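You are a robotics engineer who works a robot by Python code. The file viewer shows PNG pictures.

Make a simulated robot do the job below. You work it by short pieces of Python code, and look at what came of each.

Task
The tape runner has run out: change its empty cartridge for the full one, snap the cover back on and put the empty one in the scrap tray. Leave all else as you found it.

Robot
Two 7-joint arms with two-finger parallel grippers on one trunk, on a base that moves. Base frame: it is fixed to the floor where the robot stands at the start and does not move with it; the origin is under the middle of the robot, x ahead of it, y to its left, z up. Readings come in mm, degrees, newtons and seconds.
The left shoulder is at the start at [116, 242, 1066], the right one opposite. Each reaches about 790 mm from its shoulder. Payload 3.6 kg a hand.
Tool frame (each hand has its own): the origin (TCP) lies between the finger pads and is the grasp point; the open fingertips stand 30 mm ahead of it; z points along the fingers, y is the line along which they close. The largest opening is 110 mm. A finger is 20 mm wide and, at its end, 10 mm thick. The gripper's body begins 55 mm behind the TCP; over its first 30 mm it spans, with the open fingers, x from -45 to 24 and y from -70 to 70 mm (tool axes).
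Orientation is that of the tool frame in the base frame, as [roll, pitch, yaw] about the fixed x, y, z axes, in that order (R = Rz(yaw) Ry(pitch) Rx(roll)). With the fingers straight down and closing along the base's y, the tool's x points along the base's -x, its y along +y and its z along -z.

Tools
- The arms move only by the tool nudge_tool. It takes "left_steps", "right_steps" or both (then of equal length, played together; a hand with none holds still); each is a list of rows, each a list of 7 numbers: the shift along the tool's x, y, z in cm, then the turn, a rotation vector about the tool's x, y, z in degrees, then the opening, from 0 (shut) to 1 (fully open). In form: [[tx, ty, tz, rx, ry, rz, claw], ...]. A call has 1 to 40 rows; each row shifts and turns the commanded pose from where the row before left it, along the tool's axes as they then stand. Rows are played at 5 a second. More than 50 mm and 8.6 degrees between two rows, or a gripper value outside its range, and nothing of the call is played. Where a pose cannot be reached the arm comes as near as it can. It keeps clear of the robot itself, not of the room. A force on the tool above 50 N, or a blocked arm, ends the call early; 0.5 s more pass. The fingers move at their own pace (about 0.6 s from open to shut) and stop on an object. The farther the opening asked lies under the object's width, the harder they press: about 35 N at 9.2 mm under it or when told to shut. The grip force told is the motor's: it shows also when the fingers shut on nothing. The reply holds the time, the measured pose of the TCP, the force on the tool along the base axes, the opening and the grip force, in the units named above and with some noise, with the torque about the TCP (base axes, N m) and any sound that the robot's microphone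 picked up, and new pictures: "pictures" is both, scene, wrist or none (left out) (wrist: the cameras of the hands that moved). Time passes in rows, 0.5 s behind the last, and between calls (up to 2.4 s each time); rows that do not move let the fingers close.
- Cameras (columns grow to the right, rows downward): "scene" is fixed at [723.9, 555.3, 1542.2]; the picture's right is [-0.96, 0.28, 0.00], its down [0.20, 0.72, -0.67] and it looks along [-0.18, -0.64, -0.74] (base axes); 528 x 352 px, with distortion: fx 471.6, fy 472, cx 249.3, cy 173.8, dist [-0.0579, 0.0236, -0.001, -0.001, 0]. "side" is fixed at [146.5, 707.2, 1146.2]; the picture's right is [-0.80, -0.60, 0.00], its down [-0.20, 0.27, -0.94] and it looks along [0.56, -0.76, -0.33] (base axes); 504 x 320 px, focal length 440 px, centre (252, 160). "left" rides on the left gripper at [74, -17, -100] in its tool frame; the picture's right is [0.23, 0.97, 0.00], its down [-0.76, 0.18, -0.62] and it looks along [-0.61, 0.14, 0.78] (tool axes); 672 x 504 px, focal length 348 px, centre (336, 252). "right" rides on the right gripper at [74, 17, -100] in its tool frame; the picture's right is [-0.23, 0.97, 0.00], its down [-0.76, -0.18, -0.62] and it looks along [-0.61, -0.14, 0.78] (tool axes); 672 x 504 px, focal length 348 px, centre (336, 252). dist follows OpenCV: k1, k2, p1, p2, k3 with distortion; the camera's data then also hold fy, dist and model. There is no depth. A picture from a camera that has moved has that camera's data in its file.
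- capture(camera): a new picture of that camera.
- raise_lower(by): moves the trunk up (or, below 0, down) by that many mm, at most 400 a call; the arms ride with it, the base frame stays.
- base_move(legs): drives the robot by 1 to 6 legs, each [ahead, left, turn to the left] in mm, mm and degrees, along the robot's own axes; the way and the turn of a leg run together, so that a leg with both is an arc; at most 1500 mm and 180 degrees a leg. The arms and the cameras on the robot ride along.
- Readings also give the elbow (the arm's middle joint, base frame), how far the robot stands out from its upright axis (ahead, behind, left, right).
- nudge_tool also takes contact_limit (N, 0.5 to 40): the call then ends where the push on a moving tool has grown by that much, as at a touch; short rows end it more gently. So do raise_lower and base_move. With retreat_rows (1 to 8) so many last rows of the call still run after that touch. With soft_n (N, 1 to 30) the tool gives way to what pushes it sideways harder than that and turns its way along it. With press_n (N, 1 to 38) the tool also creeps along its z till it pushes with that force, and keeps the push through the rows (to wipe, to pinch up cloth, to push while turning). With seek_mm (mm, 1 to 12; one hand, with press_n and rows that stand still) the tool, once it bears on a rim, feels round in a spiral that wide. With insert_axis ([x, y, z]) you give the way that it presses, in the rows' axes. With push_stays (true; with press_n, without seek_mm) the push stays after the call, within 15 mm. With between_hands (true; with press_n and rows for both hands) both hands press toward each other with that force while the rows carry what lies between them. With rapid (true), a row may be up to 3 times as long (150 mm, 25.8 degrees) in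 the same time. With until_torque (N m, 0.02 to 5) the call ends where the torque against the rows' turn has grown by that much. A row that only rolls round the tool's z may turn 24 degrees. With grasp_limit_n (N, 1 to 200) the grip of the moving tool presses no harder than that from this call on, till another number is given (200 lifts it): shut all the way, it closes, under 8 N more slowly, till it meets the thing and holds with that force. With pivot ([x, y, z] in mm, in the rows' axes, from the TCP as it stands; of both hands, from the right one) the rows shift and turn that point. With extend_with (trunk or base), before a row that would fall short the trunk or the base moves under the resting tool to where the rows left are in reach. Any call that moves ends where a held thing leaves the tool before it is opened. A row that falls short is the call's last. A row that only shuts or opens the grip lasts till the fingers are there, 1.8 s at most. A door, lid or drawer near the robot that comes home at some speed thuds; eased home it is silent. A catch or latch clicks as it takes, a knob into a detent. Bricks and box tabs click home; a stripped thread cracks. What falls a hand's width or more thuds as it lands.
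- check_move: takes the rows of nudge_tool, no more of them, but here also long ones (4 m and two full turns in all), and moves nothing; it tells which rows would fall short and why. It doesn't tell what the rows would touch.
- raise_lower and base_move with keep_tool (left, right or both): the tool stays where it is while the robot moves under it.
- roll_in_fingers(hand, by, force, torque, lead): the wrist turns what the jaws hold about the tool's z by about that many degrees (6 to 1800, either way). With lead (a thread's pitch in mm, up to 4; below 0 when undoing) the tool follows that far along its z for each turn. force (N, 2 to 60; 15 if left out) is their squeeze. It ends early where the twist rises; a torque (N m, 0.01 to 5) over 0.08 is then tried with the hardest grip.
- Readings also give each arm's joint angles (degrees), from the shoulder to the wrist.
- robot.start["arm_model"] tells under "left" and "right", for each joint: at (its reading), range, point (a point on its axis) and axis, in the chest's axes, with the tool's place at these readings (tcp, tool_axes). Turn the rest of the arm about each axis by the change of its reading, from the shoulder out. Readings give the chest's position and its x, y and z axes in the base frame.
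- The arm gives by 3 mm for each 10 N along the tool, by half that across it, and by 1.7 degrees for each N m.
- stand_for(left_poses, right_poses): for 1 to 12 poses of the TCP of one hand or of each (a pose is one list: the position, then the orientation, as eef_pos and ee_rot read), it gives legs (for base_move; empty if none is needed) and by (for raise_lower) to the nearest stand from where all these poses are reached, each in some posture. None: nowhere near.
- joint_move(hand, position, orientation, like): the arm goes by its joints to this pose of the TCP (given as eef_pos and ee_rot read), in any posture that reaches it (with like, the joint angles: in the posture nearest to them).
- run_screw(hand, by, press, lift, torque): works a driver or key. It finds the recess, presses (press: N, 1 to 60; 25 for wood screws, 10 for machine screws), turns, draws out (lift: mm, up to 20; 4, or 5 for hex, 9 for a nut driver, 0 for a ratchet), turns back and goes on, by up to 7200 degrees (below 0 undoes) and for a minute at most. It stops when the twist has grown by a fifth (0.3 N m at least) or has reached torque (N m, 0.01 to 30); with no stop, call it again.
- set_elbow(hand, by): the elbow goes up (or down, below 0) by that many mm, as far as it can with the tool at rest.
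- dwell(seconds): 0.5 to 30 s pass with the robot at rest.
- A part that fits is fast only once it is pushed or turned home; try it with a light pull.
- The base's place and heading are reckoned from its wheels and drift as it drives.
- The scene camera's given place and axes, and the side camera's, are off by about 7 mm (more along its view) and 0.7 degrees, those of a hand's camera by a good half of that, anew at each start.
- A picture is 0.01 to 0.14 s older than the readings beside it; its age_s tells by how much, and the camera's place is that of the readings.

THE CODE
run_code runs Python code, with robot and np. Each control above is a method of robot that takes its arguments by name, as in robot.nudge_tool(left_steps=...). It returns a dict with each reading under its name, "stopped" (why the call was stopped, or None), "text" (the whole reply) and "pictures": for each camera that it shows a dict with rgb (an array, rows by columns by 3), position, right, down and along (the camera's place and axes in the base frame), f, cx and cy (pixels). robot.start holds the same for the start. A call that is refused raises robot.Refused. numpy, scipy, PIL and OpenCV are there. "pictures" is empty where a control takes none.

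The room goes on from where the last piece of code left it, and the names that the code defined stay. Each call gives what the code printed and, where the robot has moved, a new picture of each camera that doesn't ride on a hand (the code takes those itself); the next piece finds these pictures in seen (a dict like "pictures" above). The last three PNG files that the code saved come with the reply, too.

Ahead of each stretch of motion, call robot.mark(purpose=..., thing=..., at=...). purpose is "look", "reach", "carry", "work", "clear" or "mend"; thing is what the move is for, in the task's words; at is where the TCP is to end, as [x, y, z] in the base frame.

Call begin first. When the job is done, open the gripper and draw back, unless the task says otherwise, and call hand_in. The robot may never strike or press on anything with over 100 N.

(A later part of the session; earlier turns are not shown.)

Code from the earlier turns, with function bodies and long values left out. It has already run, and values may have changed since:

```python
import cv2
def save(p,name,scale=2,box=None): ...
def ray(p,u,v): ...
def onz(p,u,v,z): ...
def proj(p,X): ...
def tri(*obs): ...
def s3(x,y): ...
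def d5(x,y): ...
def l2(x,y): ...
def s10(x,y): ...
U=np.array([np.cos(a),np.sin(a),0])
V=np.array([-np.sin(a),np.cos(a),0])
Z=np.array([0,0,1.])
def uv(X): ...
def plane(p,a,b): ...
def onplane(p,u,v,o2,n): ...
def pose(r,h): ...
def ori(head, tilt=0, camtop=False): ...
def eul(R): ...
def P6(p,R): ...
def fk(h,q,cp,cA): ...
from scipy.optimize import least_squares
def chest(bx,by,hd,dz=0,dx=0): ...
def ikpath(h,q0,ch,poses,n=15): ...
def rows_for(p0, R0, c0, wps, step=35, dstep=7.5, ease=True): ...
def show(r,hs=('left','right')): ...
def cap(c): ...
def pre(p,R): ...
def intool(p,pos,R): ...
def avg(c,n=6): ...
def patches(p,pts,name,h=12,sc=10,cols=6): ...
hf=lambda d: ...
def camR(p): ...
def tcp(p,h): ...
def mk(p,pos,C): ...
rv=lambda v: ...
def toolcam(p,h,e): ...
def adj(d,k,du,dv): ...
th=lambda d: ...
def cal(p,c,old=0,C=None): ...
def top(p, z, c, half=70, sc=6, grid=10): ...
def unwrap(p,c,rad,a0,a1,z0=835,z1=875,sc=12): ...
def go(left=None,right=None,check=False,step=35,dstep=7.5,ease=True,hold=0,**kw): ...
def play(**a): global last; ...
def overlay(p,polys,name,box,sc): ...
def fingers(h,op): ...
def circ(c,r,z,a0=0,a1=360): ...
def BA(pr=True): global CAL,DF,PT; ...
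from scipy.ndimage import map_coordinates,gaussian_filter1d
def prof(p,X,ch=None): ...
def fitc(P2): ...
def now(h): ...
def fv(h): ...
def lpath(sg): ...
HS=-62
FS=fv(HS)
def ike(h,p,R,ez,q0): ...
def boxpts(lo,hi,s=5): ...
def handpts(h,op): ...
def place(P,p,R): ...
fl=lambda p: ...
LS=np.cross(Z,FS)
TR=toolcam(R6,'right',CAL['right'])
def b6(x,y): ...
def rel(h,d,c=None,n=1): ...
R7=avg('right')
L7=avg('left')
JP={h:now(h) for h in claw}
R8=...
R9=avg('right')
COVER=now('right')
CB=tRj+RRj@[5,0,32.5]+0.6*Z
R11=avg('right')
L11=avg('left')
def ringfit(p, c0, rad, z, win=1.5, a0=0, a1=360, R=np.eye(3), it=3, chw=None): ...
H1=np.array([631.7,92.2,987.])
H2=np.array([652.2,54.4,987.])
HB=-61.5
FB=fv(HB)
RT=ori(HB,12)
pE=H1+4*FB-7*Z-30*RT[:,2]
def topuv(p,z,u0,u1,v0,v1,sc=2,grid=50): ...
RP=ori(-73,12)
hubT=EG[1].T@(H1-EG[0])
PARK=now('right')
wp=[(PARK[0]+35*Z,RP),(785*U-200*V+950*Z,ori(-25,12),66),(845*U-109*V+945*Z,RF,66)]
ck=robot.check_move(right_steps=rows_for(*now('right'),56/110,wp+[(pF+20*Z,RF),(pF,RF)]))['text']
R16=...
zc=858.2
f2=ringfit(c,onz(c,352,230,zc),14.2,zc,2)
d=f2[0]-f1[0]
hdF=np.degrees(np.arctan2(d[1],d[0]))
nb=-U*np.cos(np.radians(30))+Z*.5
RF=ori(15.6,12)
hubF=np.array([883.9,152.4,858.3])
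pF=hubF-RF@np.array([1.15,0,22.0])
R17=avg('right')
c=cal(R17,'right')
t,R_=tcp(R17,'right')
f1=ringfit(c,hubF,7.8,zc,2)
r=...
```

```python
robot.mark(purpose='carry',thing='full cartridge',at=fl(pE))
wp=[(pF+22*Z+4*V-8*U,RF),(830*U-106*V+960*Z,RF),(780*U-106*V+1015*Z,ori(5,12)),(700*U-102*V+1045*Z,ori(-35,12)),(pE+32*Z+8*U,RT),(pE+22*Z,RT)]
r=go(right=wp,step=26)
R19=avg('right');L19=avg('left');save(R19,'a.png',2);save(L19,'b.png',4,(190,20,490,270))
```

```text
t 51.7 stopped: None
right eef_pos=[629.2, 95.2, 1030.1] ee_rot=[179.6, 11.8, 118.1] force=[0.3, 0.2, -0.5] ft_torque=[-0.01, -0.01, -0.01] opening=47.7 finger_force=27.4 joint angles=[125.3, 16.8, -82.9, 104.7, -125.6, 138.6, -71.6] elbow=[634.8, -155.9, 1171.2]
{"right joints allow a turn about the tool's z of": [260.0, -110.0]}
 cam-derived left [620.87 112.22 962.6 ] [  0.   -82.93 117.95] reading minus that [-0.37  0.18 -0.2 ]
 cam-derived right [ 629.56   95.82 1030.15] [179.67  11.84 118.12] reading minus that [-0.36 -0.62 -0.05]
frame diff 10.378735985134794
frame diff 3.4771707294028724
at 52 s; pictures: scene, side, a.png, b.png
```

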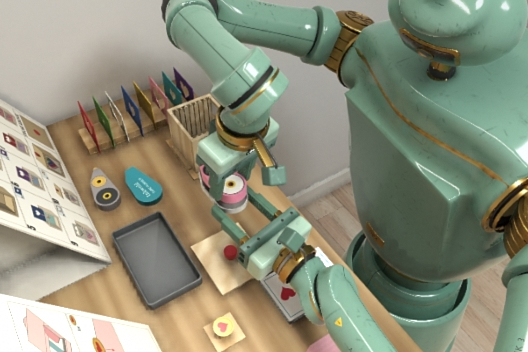

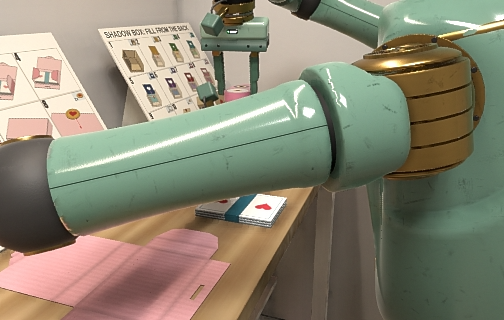

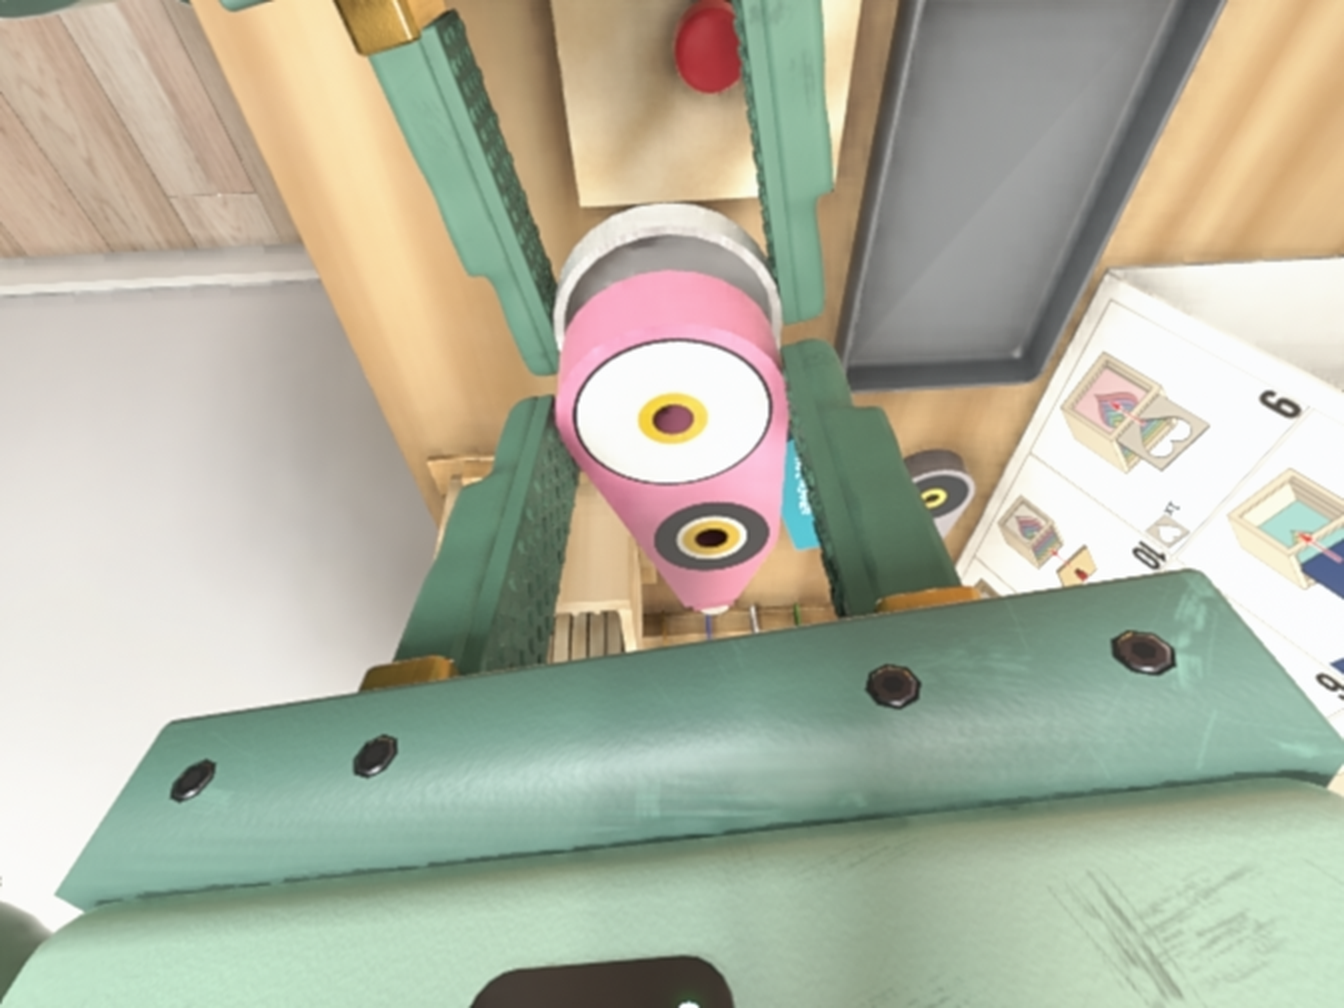

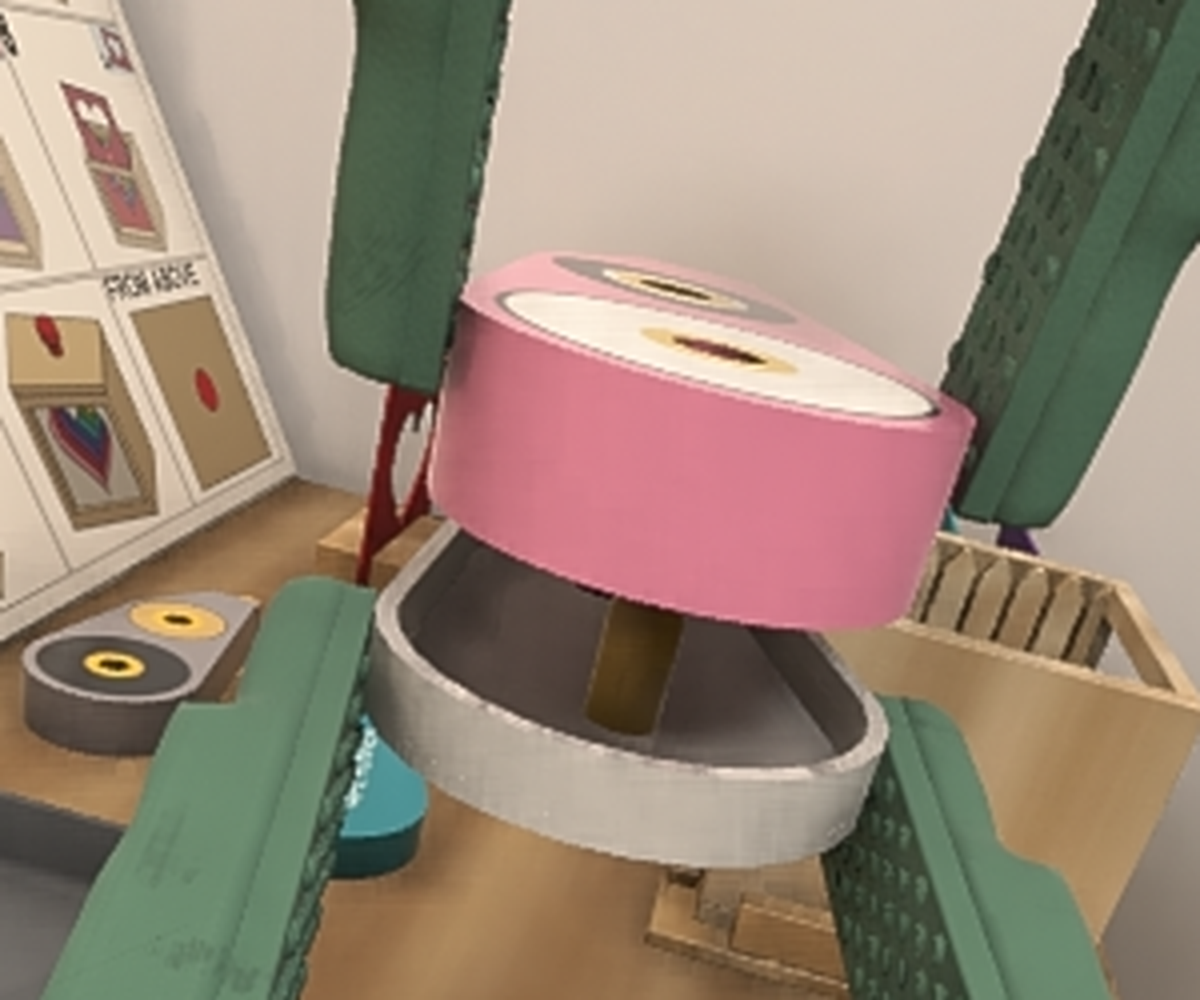

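```python
cLref=cal(L11,'left');cRref=cal(R11,'right')
def Lfix(p): q=dict(cLref);q['rgb']=p['rgb'];return q
def grad(a):
    g=cv2.GaussianBlur(a.astype(np.float32),(0,0),2);g=g[...,1]/(g[...,0]+5)
    return np.sqrt(np.hypot(cv2.Sobel(g,cv2.CV_32F,1,0),cv2.Sobel(g,cv2.CV_32F,0,1)))
def Rfix(p,pr=True):
    # correct the right camera's place in x, y by the left fingers' steps
    c=cal(p,'right');ds=[]
    for s in (-1,1):
        ctr=H1-23*FB+s*35*np.cross(Z,FB);A=grad(top(cRref,972,ctr,7,10,0));B=grad(top(c,972,ctr,11,10,0))
        m=cv2.matchTemplate(B,A,cv2.TM_CCOEFF_NORMED);i,j=np.unravel_index(m.argmax(),m.shape);ds.append([-(i-40)/10,-(j-40)/10,m.max()])
    ds=np.array(ds)
    if pr: print('finger shift',ds.round(2).tolist())
    c['position']=c['position']-np.r_[ds[:,:2].mean(0),0];return c
def hubs(Rp,Lp,lpx):
    c=Rfix(Rp);l=Lfix(Lp);out=[]
    for (rp,rad),lp,ref in zip([((336.3,209),7.2),((356,269),14.3)],lpx,(H1,H2)):
        X,e=tri((c,*rp),(l,*lp));f=ringfit(c,X,rad,X[2],1.5);X,e=tri((c,*proj(c,f[0])[0]),(l,*lp));out.append(X)
        d=X-ref;print(X,e,'along,left,up',np.array([d@FB,d@np.cross(Z,FB),d[2]]),f[1:])
    return out
hh=hubs(R19,L19,[(190+720/4,20+349/4),(190+677/4,20+288/4)])
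```

```text
finger shift [[0.0, 1.3, 0.97], [0.3, 1.3, 0.95]]
[ 631.14   92.25 1006.99] [0.2, 0.2] along,left,up [-0.31 -0.47 19.99] (np.float64(7.19), 0.02)
[ 651.94   53.94 1006.61] [0.3, 0.3] along,left,up [ 0.28 -0.44 19.61] (np.float64(14.66), 0.05)
at 52 s; pictures: none, as the robot has not moved
```

```python
LB=np.cross(Z,FB)
t,R_=now('right')
r=go(right=[(t+.4*LB-3*Z,RT),(t+.4*LB-22*Z,RT)],step=2.5,ease=False,contact_limit=4)
R20=avg('right');L20=avg('left');save(R20,'a.png',2);save(L20,'b.png',4,(190,20,490,270))
```

```text
t 53.9 stopped: None
right eef_pos=[629.7, 95.4, 1008.0] ee_rot=[-180.0, 12.0, 118.9] force=[0.1, -1.2, 2.9] ft_torque=[0.02, -0.03, 0.03] opening=47.7 finger_force=27.7 joint angles=[121.6, 16.6, -83.0, 106.2, -128.6, 138.5, -70.9] elbow=[637.4, -153.3, 1151.4]
{"right joints allow a turn about the tool's z of": [260.0, -110.0]}
 cam-derived left [620.31 111.51 961.8 ] [  0.71 -82.99 117.3 ] reading minus that [0.19 0.29 0.2 ]
 cam-derived right [ 629.86   95.53 1008.17] [-179.98   12.05  118.84] reading minus that [-0.16 -0.13 -0.17]
frame diff 9.653827908478206
frame diff 8.824251228269086
at 54 s; pictures: scene, side, a.png, b.png
```

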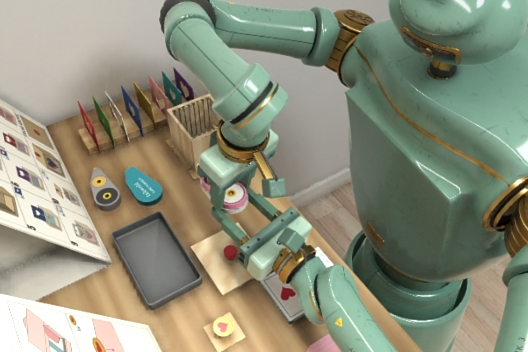

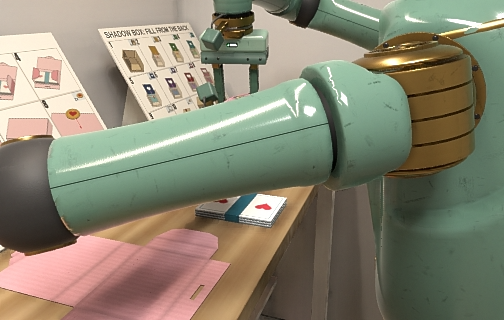

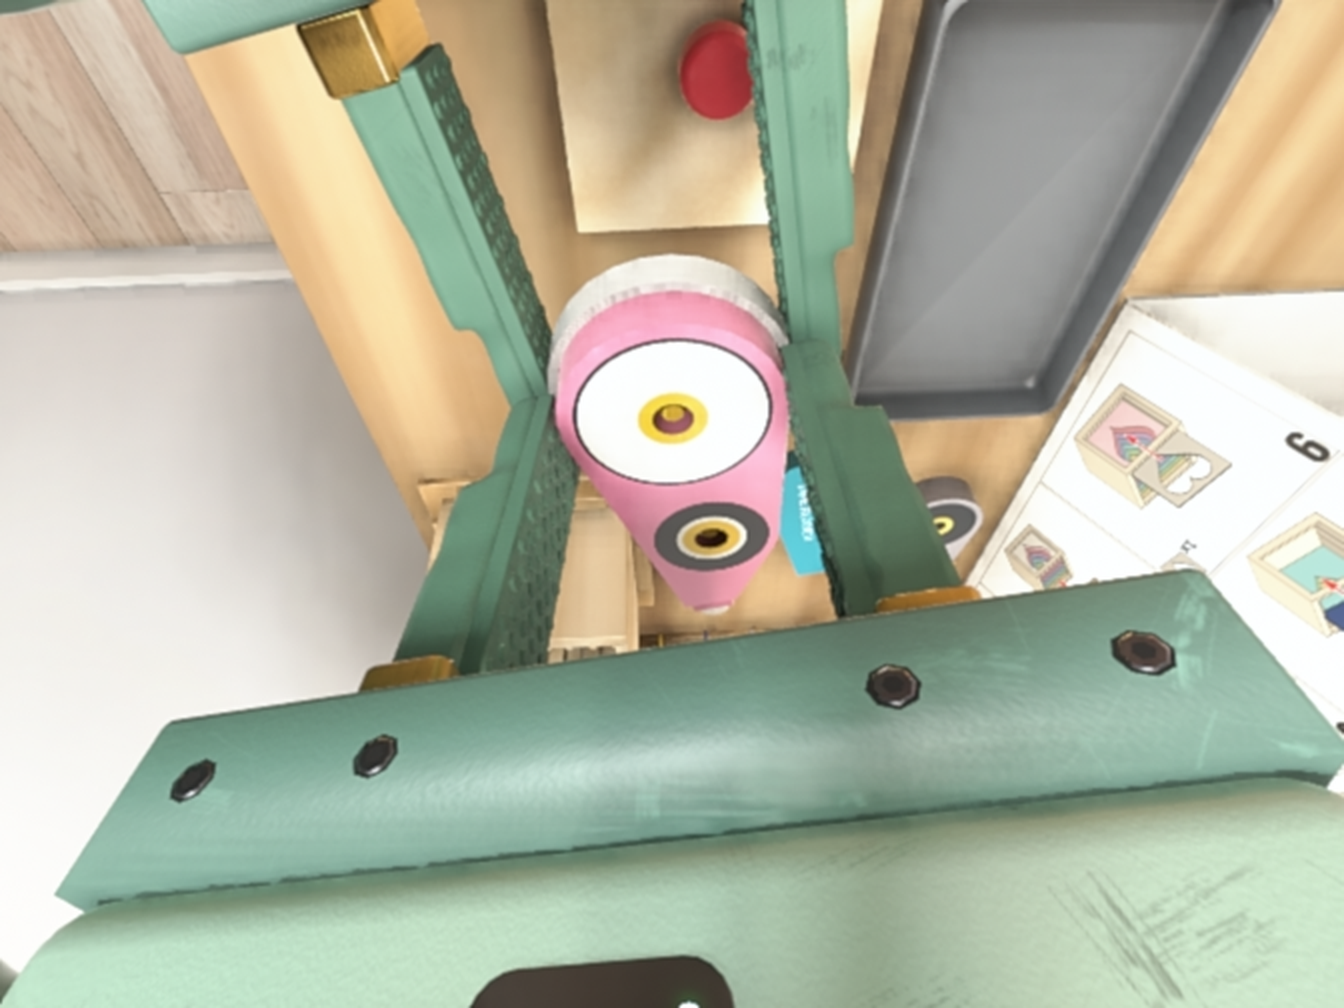

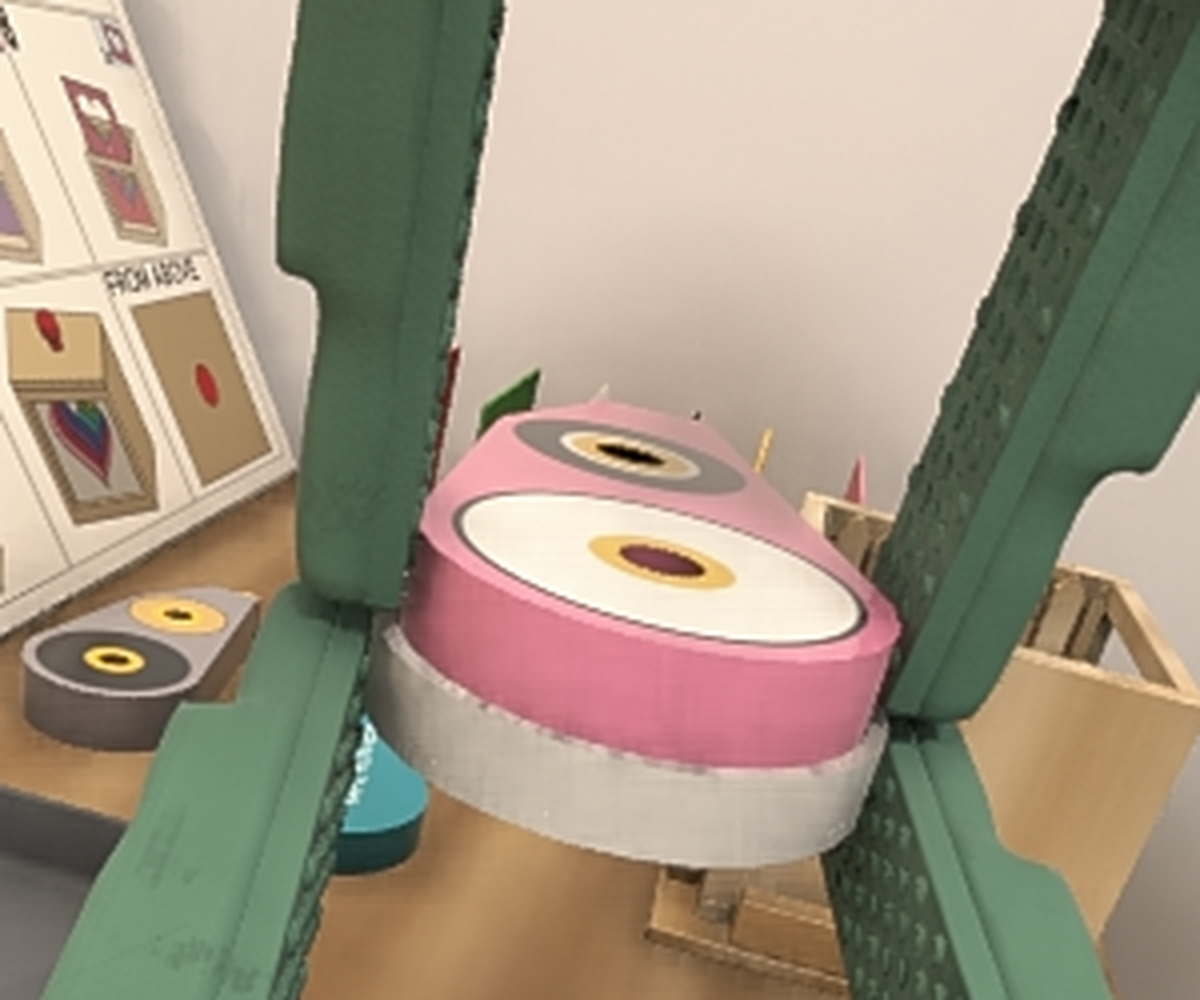

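```python
robot.mark(purpose='clear',thing='full cartridge',at=fl(pE+30*Z))
r=play(right_steps=[[0,0,0,0,0,0,62/110]])
pC,RC=COVER;RC=ori(-62.2)
robot.mark(purpose='reach',thing='tape runner cover',at=fl(pC))
r=go(right=[(pE+36*Z,RT),([690,35,1048],ori(HS,8)),([755,-55,1010],ori(HS,2)),(pC+50*Z,RC),(pC+14*Z,RC,64)],step=33)
R21=avg('right');L21=avg('left');save(R21,'a.png',2);save(L21,'b.png',6,(220,80,460,250))
def coverpose(c,z,cref,zref,ctr,ctr_ref=None):
    # rigid 2D match of the lettering: returns shift of the point ctr_ref and the turn
    ctr_ref=ctr if ctr_ref is None else ctr_ref
    def im(c,z,ctr):
        a=top(c,z,ctr+16*FS,36,6,0).astype(np.float32);g=a[...,0];g=g-cv2.GaussianBlur(g,(0,0),8);return cv2.GaussianBlur(g,(0,0),2.5)
    A,B=im(cref,zref,ctr_ref),im(c,z,ctr);n=A.shape[0];i,j=np.mgrid[0:n,0:n];dx,dy=(n/2-i)/6,(n/2-j)/6
    al,la=dx*FS[0]+dy*FS[1],dx*LS[0]+dy*LS[1];M=(abs(al)<28)&(abs(la)<12)
    pts=np.stack([dx[M],dy[M]],1)+16*FS[:2];a=A[M];a=(a-a.mean())/a.std()
    def f(x):
        q=pts@rv([0,0,x[2]])[:2,:2].T*(1+x[3]/100)+x[:2]-16*FS[:2];b=map_coordinates(B,[n/2-q[:,0]*6,n/2-q[:,1]*6],order=1);return (b-b.mean())/b.std()-a
    x0=min(([u,v,0,0] for u in np.arange(-3,3.1,.75) for v in np.arange(-3,3.1,.75)),key=lambda x:(f(np.array(x))**2).sum())
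    s=least_squares(lambda x:f(x-10),np.array(x0)+10,diff_step=1e-3);return s.x-10,1-(s.fun**2).mean()/2
print(coverpose(cal(R21,'right'),852.3,cal(R9,'right'),852.3,pC-5*FS))
```

```text
t 54.5 stopped: None
right eef_pos=[629.7, 95.4, 1008.0] ee_rot=[-180.0, 12.0, 118.9] force=[-0.1, 1.0, 0.6] ft_torque=[0.0, 0.0, -0.01] opening=61.8 finger_force=0.1 joint angles=[121.5, 16.7, -83.0, 106.3, -128.6, 138.3, -70.7] elbow=[641.4, -156.2, 1151.5]
{'left_mean force': [-0.15, 0.16, -1.03], 'right_mean force': [0.35, -0.33, 1.09], "right joints allow a turn about the tool's z of": [260.0, -110.0]}
 cam-derived left [621.23 112.03 962.79] [ -0.11 -82.86 118.11] reading minus that [ 0.17  0.17 -0.09]
 cam-derived right [ 629.8    96.15 1008.36] [179.99  12.05 118.84] reading minus that [-0.1  -0.75 -0.36]
t 57.6 stopped: None
right eef_pos=[767.4, -70.9, 885.6] ee_rot=[-179.8, 0.2, 117.8] force=[-0.7, -0.6, -0.6] ft_torque=[0.01, -0.01, 0.0] opening=64.8 finger_force=0.1 joint angles=[104.6, 47.1, -86.5, 98.9, -128.0, 113.9, -93.6] elbow=[606.2, -310.5, 1062.4]
{"right joints allow a turn about the tool's z of": [290.0, -80.0]}
 cam-derived left [621.33 111.94 962.72] [ -0.   -82.98 118.11] reading minus that [ 0.17  0.16 -0.12]
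 cam-derived right [767.63 -70.32 885.57] [-179.78    0.24  117.8 ] reading minus that [-0.23 -0.58  0.03]
frame diff 3.410566657218443
frame diff 12.280816956412195
(array([-0.73,  1.55,  0.05, -0.34]), np.float32(0.9945694))
at 58 s; pictures: scene, side, a.png, b.png
```

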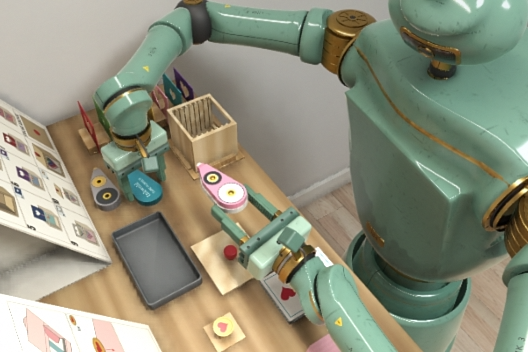

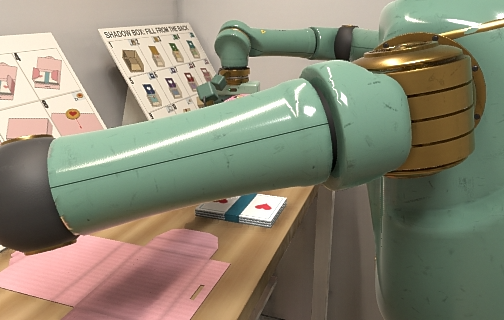

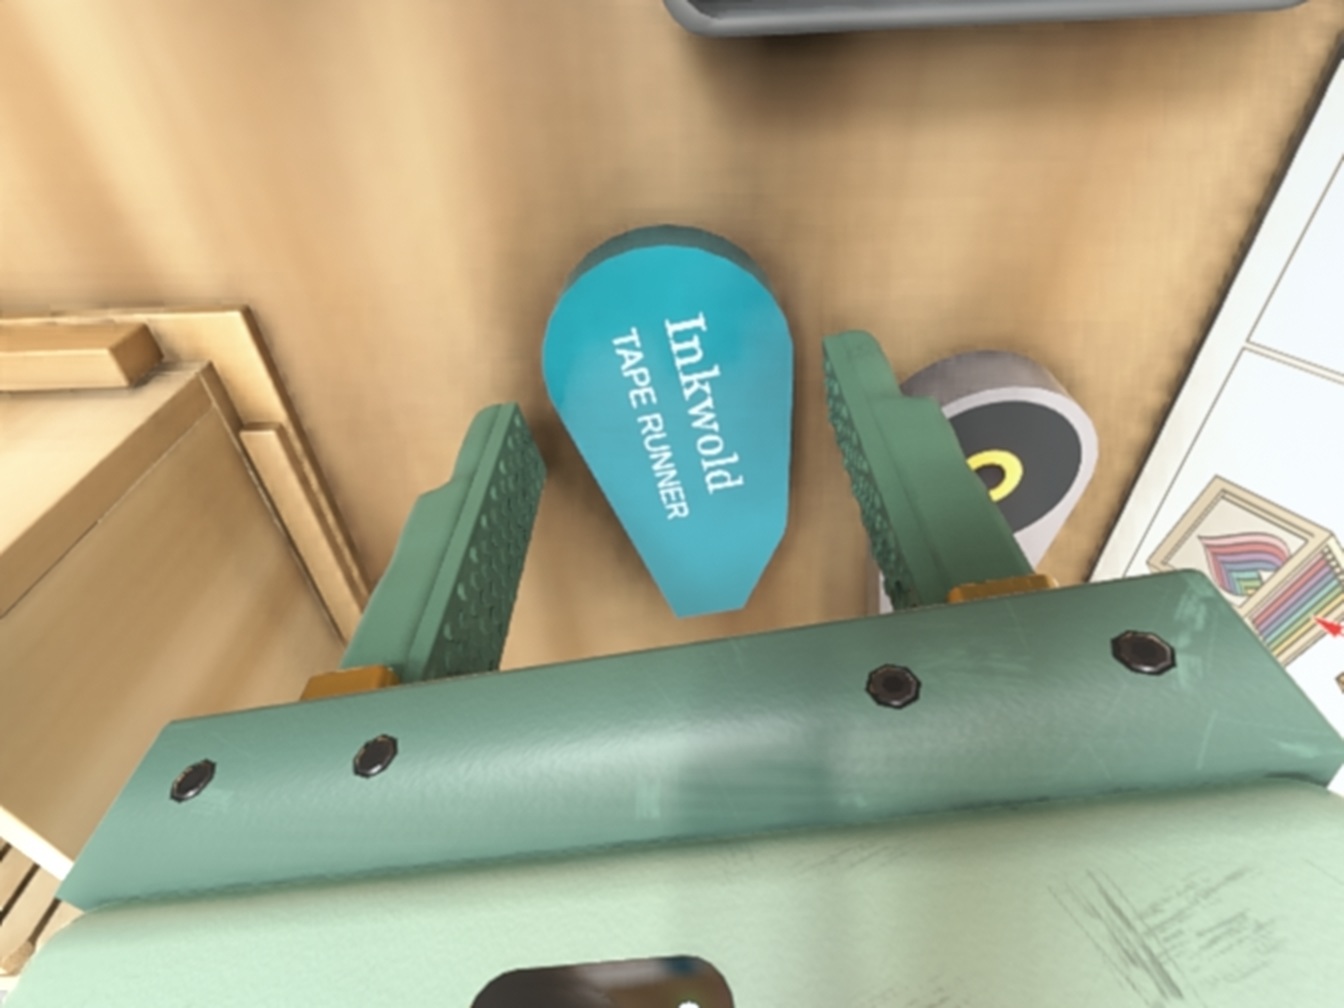

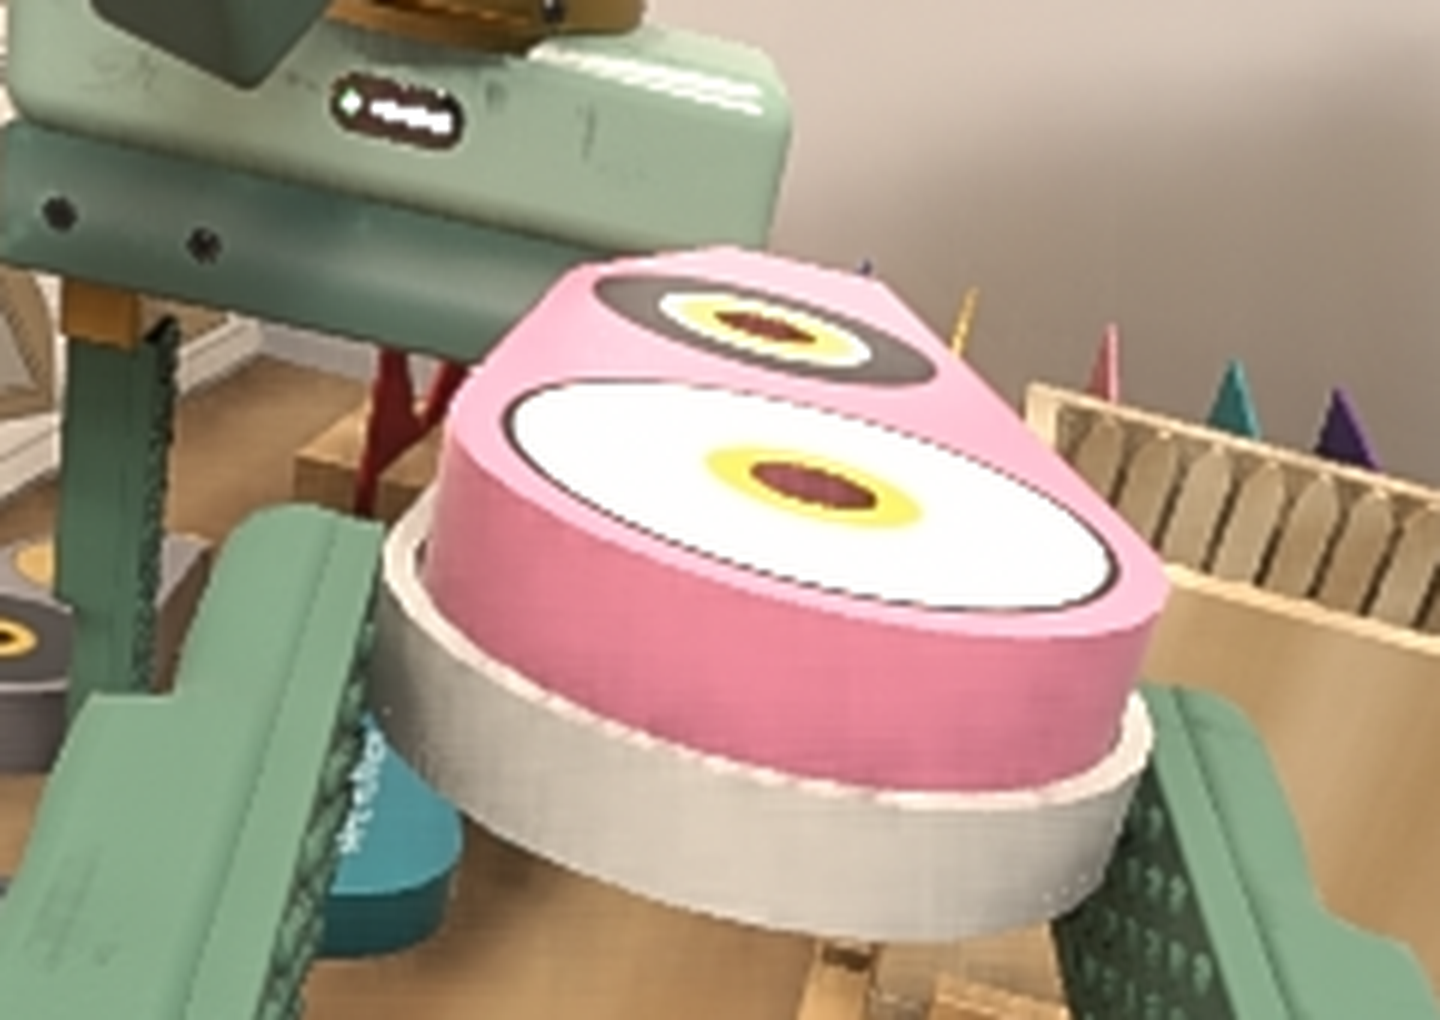

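```python
r=go(right=[(pC+[-.3,.8,0],RC,60)],step=8)
r=play(right_steps=[[0,0,0,0,0,0,0]],grasp_limit_n=200)
R22=avg('right')
def inhand(p):
    c=cal(R7,'right');q=dict(c);q['rgb']=p['rgb'];return coverpose(q,987.5,c,987.5,CB)
print('cover in hand vs first grip',inhand(R22),inhand(R8))
pJ,RJ=JP['right'];print(pJ,eul(RJ))
if r['stopped'] is None and 51<r['right_opening']<55:
    robot.mark(purpose='carry',thing='tape runner cover',at=fl(pJ))
    r=go(right=[(pC+50*Z,RC),([755,-55,1010],RC),([695,30,1042],RJ),(pJ+28*Z+8*U,RJ),(pJ+16*Z,RJ)],step=33)
    R23=avg('right');L23=avg('left');save(R23,'a.png',2);save(L23,'b.png',4,(190,20,490,270));print(inhand(R23))
```

```text
t 58.9 stopped: None
right eef_pos=[766.4, -69.8, 873.3] ee_rot=[179.8, -0.2, 117.6] force=[-0.2, -0.2, 0.2] ft_torque=[0.0, 0.01, 0.03] opening=61.6 finger_force=0.0 joint angles=[102.8, 47.2, -86.2, 99.2, -128.2, 112.0, -92.4] elbow=[603.7, -310.0, 1056.5]
{"right joints allow a turn about the tool's z of": [280.0, -80.0]}
 cam-derived left [621.22 111.89 962.72] [ -0.01 -82.98 118.11] reading minus that [ 0.18  0.21 -0.12]
 cam-derived right [766.79 -70.04 873.58] [179.88  -0.15 117.66] reading minus that [-0.39  0.24 -0.28]
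t 59.9 stopped: None
right eef_pos=[766.1, -70.1, 873.3] ee_rot=[179.9, -0.2, 117.6] force=[0.6, 0.1, -0.7] ft_torque=[-0.01, 0.02, -0.01] opening=53.1 finger_force=34.7 joint angles=[102.8, 47.2, -86.3, 99.2, -128.1, 112.1, -92.5] elbow=[603.7, -310.0, 1056.5]
{'left_mean force': [-0.06, -0.04, -0.4], 'right_mean force': [-0.27, 0.09, 0.14], "right joints allow a turn about the tool's z of": [280.0, -80.0]}
 cam-derived left [621.27 111.94 962.62] [  0.02 -82.92 117.98] reading minus that [ 0.13  0.16 -0.12]
 cam-derived right [766.39 -69.6  873.5 ] [179.96  -0.22 117.66] reading minus that [-0.29 -0.5  -0.2 ]
frame diff 9.376387707860923
cover in hand vs first grip (array([-0.3 ,  0.88, -0.04, -0.71]), np.float32(0.9907908)) (array([-0.  , -0.  ,  0.  , -0.01]), np.float32(0.9999102))
[ 634.03   87.81 1007.03] [179.71302585717618, -0.20030033642613904, 118.31410930579553]
t 62.9 stopped: None
right eef_pos=[633.1, 86.8, 1022.2] ee_rot=[179.6, -0.3, 118.2] force=[-1.0, 0.1, 0.1] ft_torque=[-0.02, -0.01, 0.05] opening=53.1 finger_force=34.9 joint angles=[117.4, 23.5, -75.6, 107.8, -121.6, 131.1, -68.3] elbow=[641.8, -191.4, 1130.9]
{"right joints allow a turn about the tool's z of": [260.0, -110.0]}
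 cam-derived left [621.21 111.84 962.72] [ -0.03 -82.98 118.07] reading minus that [ 0.19  0.16 -0.12]
 cam-derived right [ 633.19   87.93 1021.97] [179.61  -0.28 118.24] reading minus that [-0.09 -1.13  0.23]
frame diff 2.359826743197279
frame diff 9.639317995716805
(array([-0.31,  0.87, -0.05, -0.69]), np.float32(0.99713683))
at 63 s; pictures: scene, side, a.png, b.png
```

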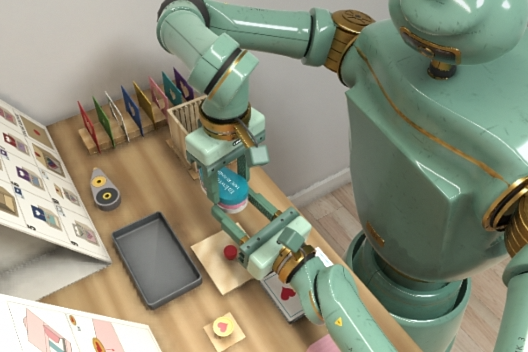

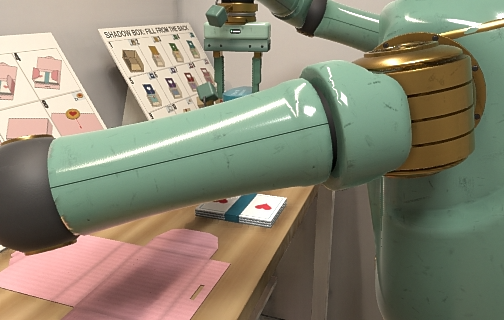

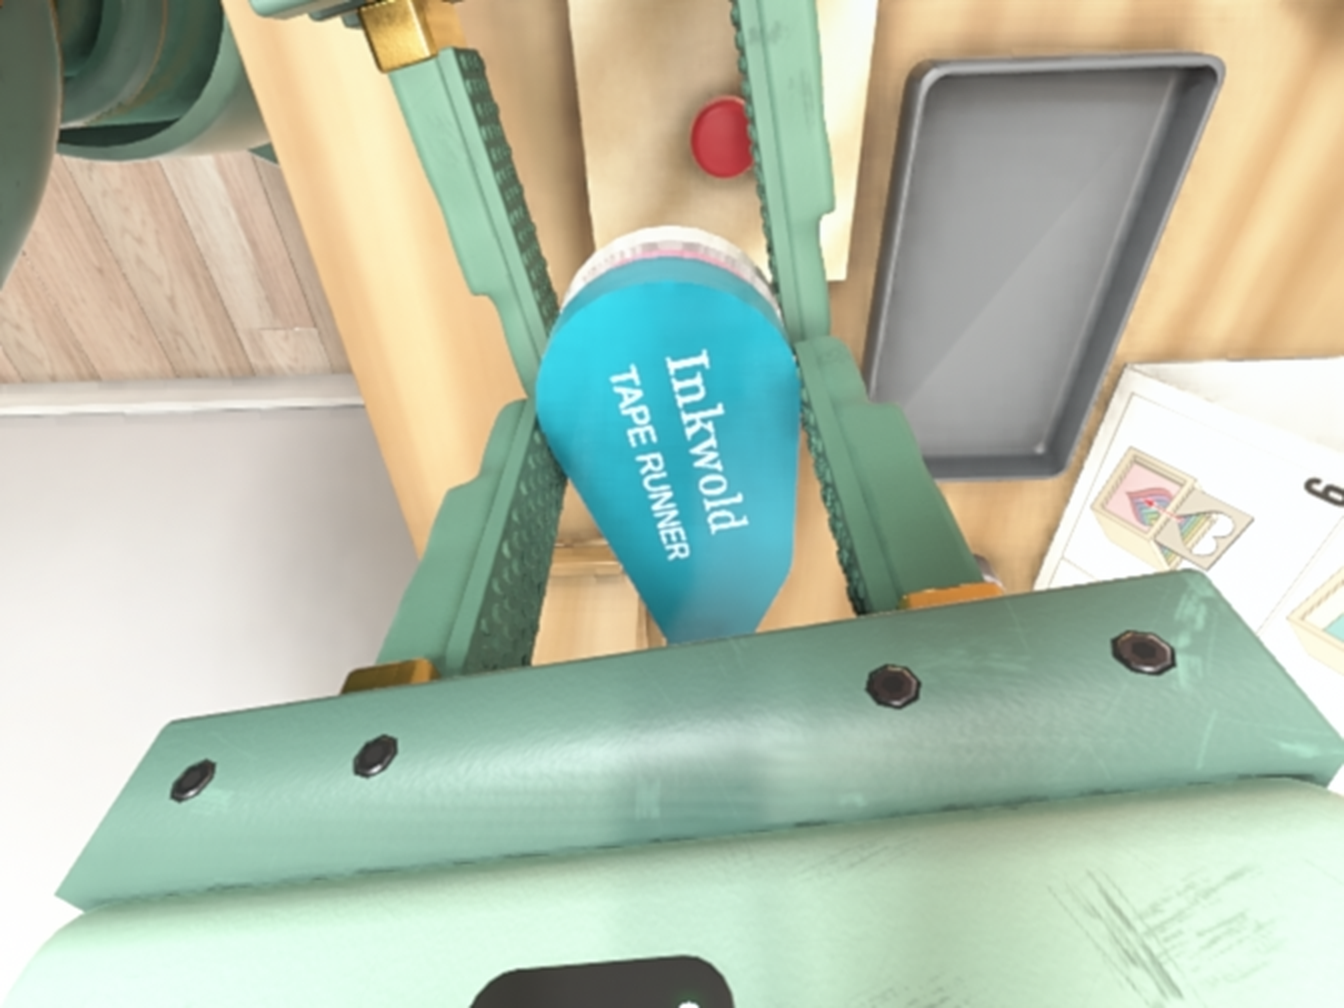

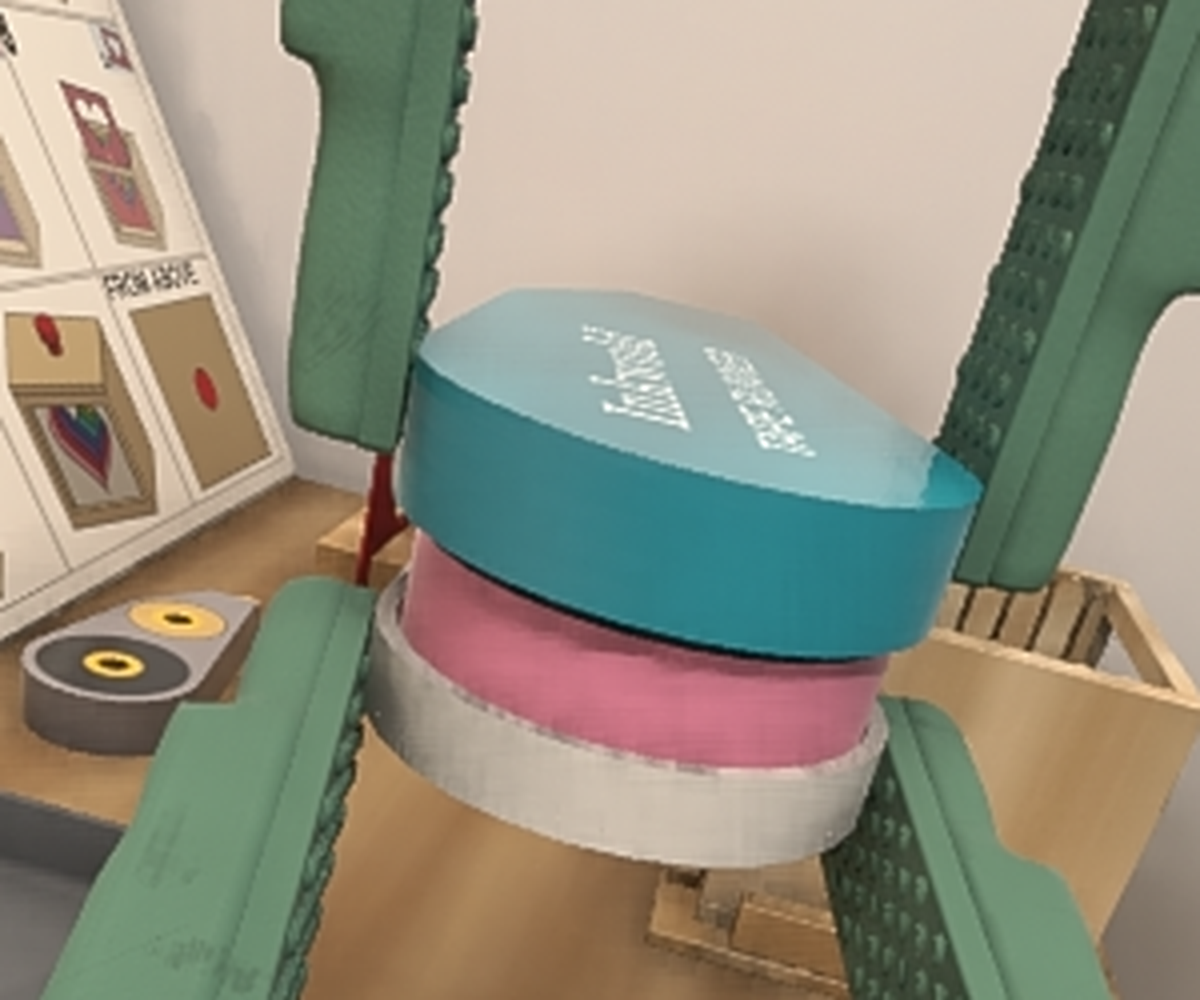

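```python
c7=cal(R7,'right');c23=Rfix(R23);c7=Rfix(R7)
z7=tcp(R7,'right')[0][2]-20.3;z23=tcp(R23,'right')[0][2]-21.15
x,q=coverpose(c23,z23,c7,z7,CB);print('right cam',z7,z23,x,q,'along,left',x[:2]@FB[:2],x[:2]@LB[:2])
for p,zs in((L7,[988.3]),(L23,[1001,1002,1003])):
    for z in zs:
        f=ringfit(Lfix(p),H1,26.5,z,2.5,HB+180-75,HB+180+75,chw=[-1,-1,-1]);d=f[0]-H1;print(z,f[1:],'along,left',round(d@FB,2),round(d@LB,2))
for z in (1001,1002,1003):
    x,q=coverpose(Lfix(L23),z,Lfix(L7),988.3,CB);print(z,x,q,'along,left',x[:2]@FB[:2],x[:2]@LB[:2])
```

```text
finger shift [[-0.6, 1.6, 0.97], [-1.0, 1.8, 0.91]]
finger shift [[0.3, 1.7, 0.96], [-0.8, 1.6, 0.85]]
right cam 987.0599227471973 1000.5929402086045 [-0.76  1.51 -0.2  -0.07] 0.9972914 along,left -1.6899729887454855 0.051905646101685035
988.3 (np.float64(27.23), 1.26) along,left 0.82 0.46
1001 (np.float64(26.98), 0.17) along,left 3.5 -1.22
1002 (np.float64(25.82), 0.17) along,left -2.35 -0.32
1003 (np.float64(26.63), 1.28) along,left -0.3 0.22
1001 [-1.08  2.28 -0.1  -1.18] 0.8735299 along,left -2.522309361178423 0.1417204803841201
1002 [ 2.73 -2.78 -0.08 -4.15] 0.32328546 along,left 3.746181136866122 1.0746254426600168
1003 [ 0.54  3.02 -0.07 -8.75] 0.32495332 along,left -2.3942032380786933 1.9120805290721663
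at 63 s; pictures: none, as the robot has not moved
```

```python
t,R_=now('right');Rn=rv([0,0,.15])@R_
r=go(right=[(t+1.5*FB-1.5*Z,Rn),(t+1.5*FB-15*Z,Rn)],step=2.0,ease=False,contact_limit=5)
R24=avg('right');L24=avg('left');save(R24,'a.png',2);save(L24,'b.png',6,(220,80,460,250));print(r['left_force'],r['left_ft_torque'])
```

```text
t 64.5 stopped: stopped in row 5 (right hand): the force on the tool changed by as much as was asked; the commanded pose now lies on the row's line, as far along as the tool got
right eef_pos=[635.2, 85.7, 1018.5] ee_rot=[179.6, -0.3, 118.2] force=[-0.9, -0.6, 0.8] ft_torque=[0.02, 0.03, -0.01] opening=53.1 finger_force=34.5 joint angles=[116.6, 23.8, -74.8, 108.2, -122.7, 132.1, -68.8] elbow=[643.1, -192.5, 1127.2]
{"right joints allow a turn about the tool's z of": [260.0, -110.0], 'stopped in row 5 (right hand)': "the force on the tool changed by as much as was asked; the commanded pose now lies on the row's line, as far along as the tool got"}
 cam-derived left [620.8  112.41 960.36] [ -0.01 -82.95 117.99] reading minus that [-0.6   0.89 -0.36]
 cam-derived right [ 634.93   85.99 1019.03] [179.64  -0.24 118.23] reading minus that [ 0.27 -0.29 -0.53]
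frame diff 0.8284448617409927
frame diff 28.629108008944318
[0.6, 0.1, 0.0] [0.04, 0.03, 0.0]
at 64 s; pictures: scene, side, a.png, b.png
```

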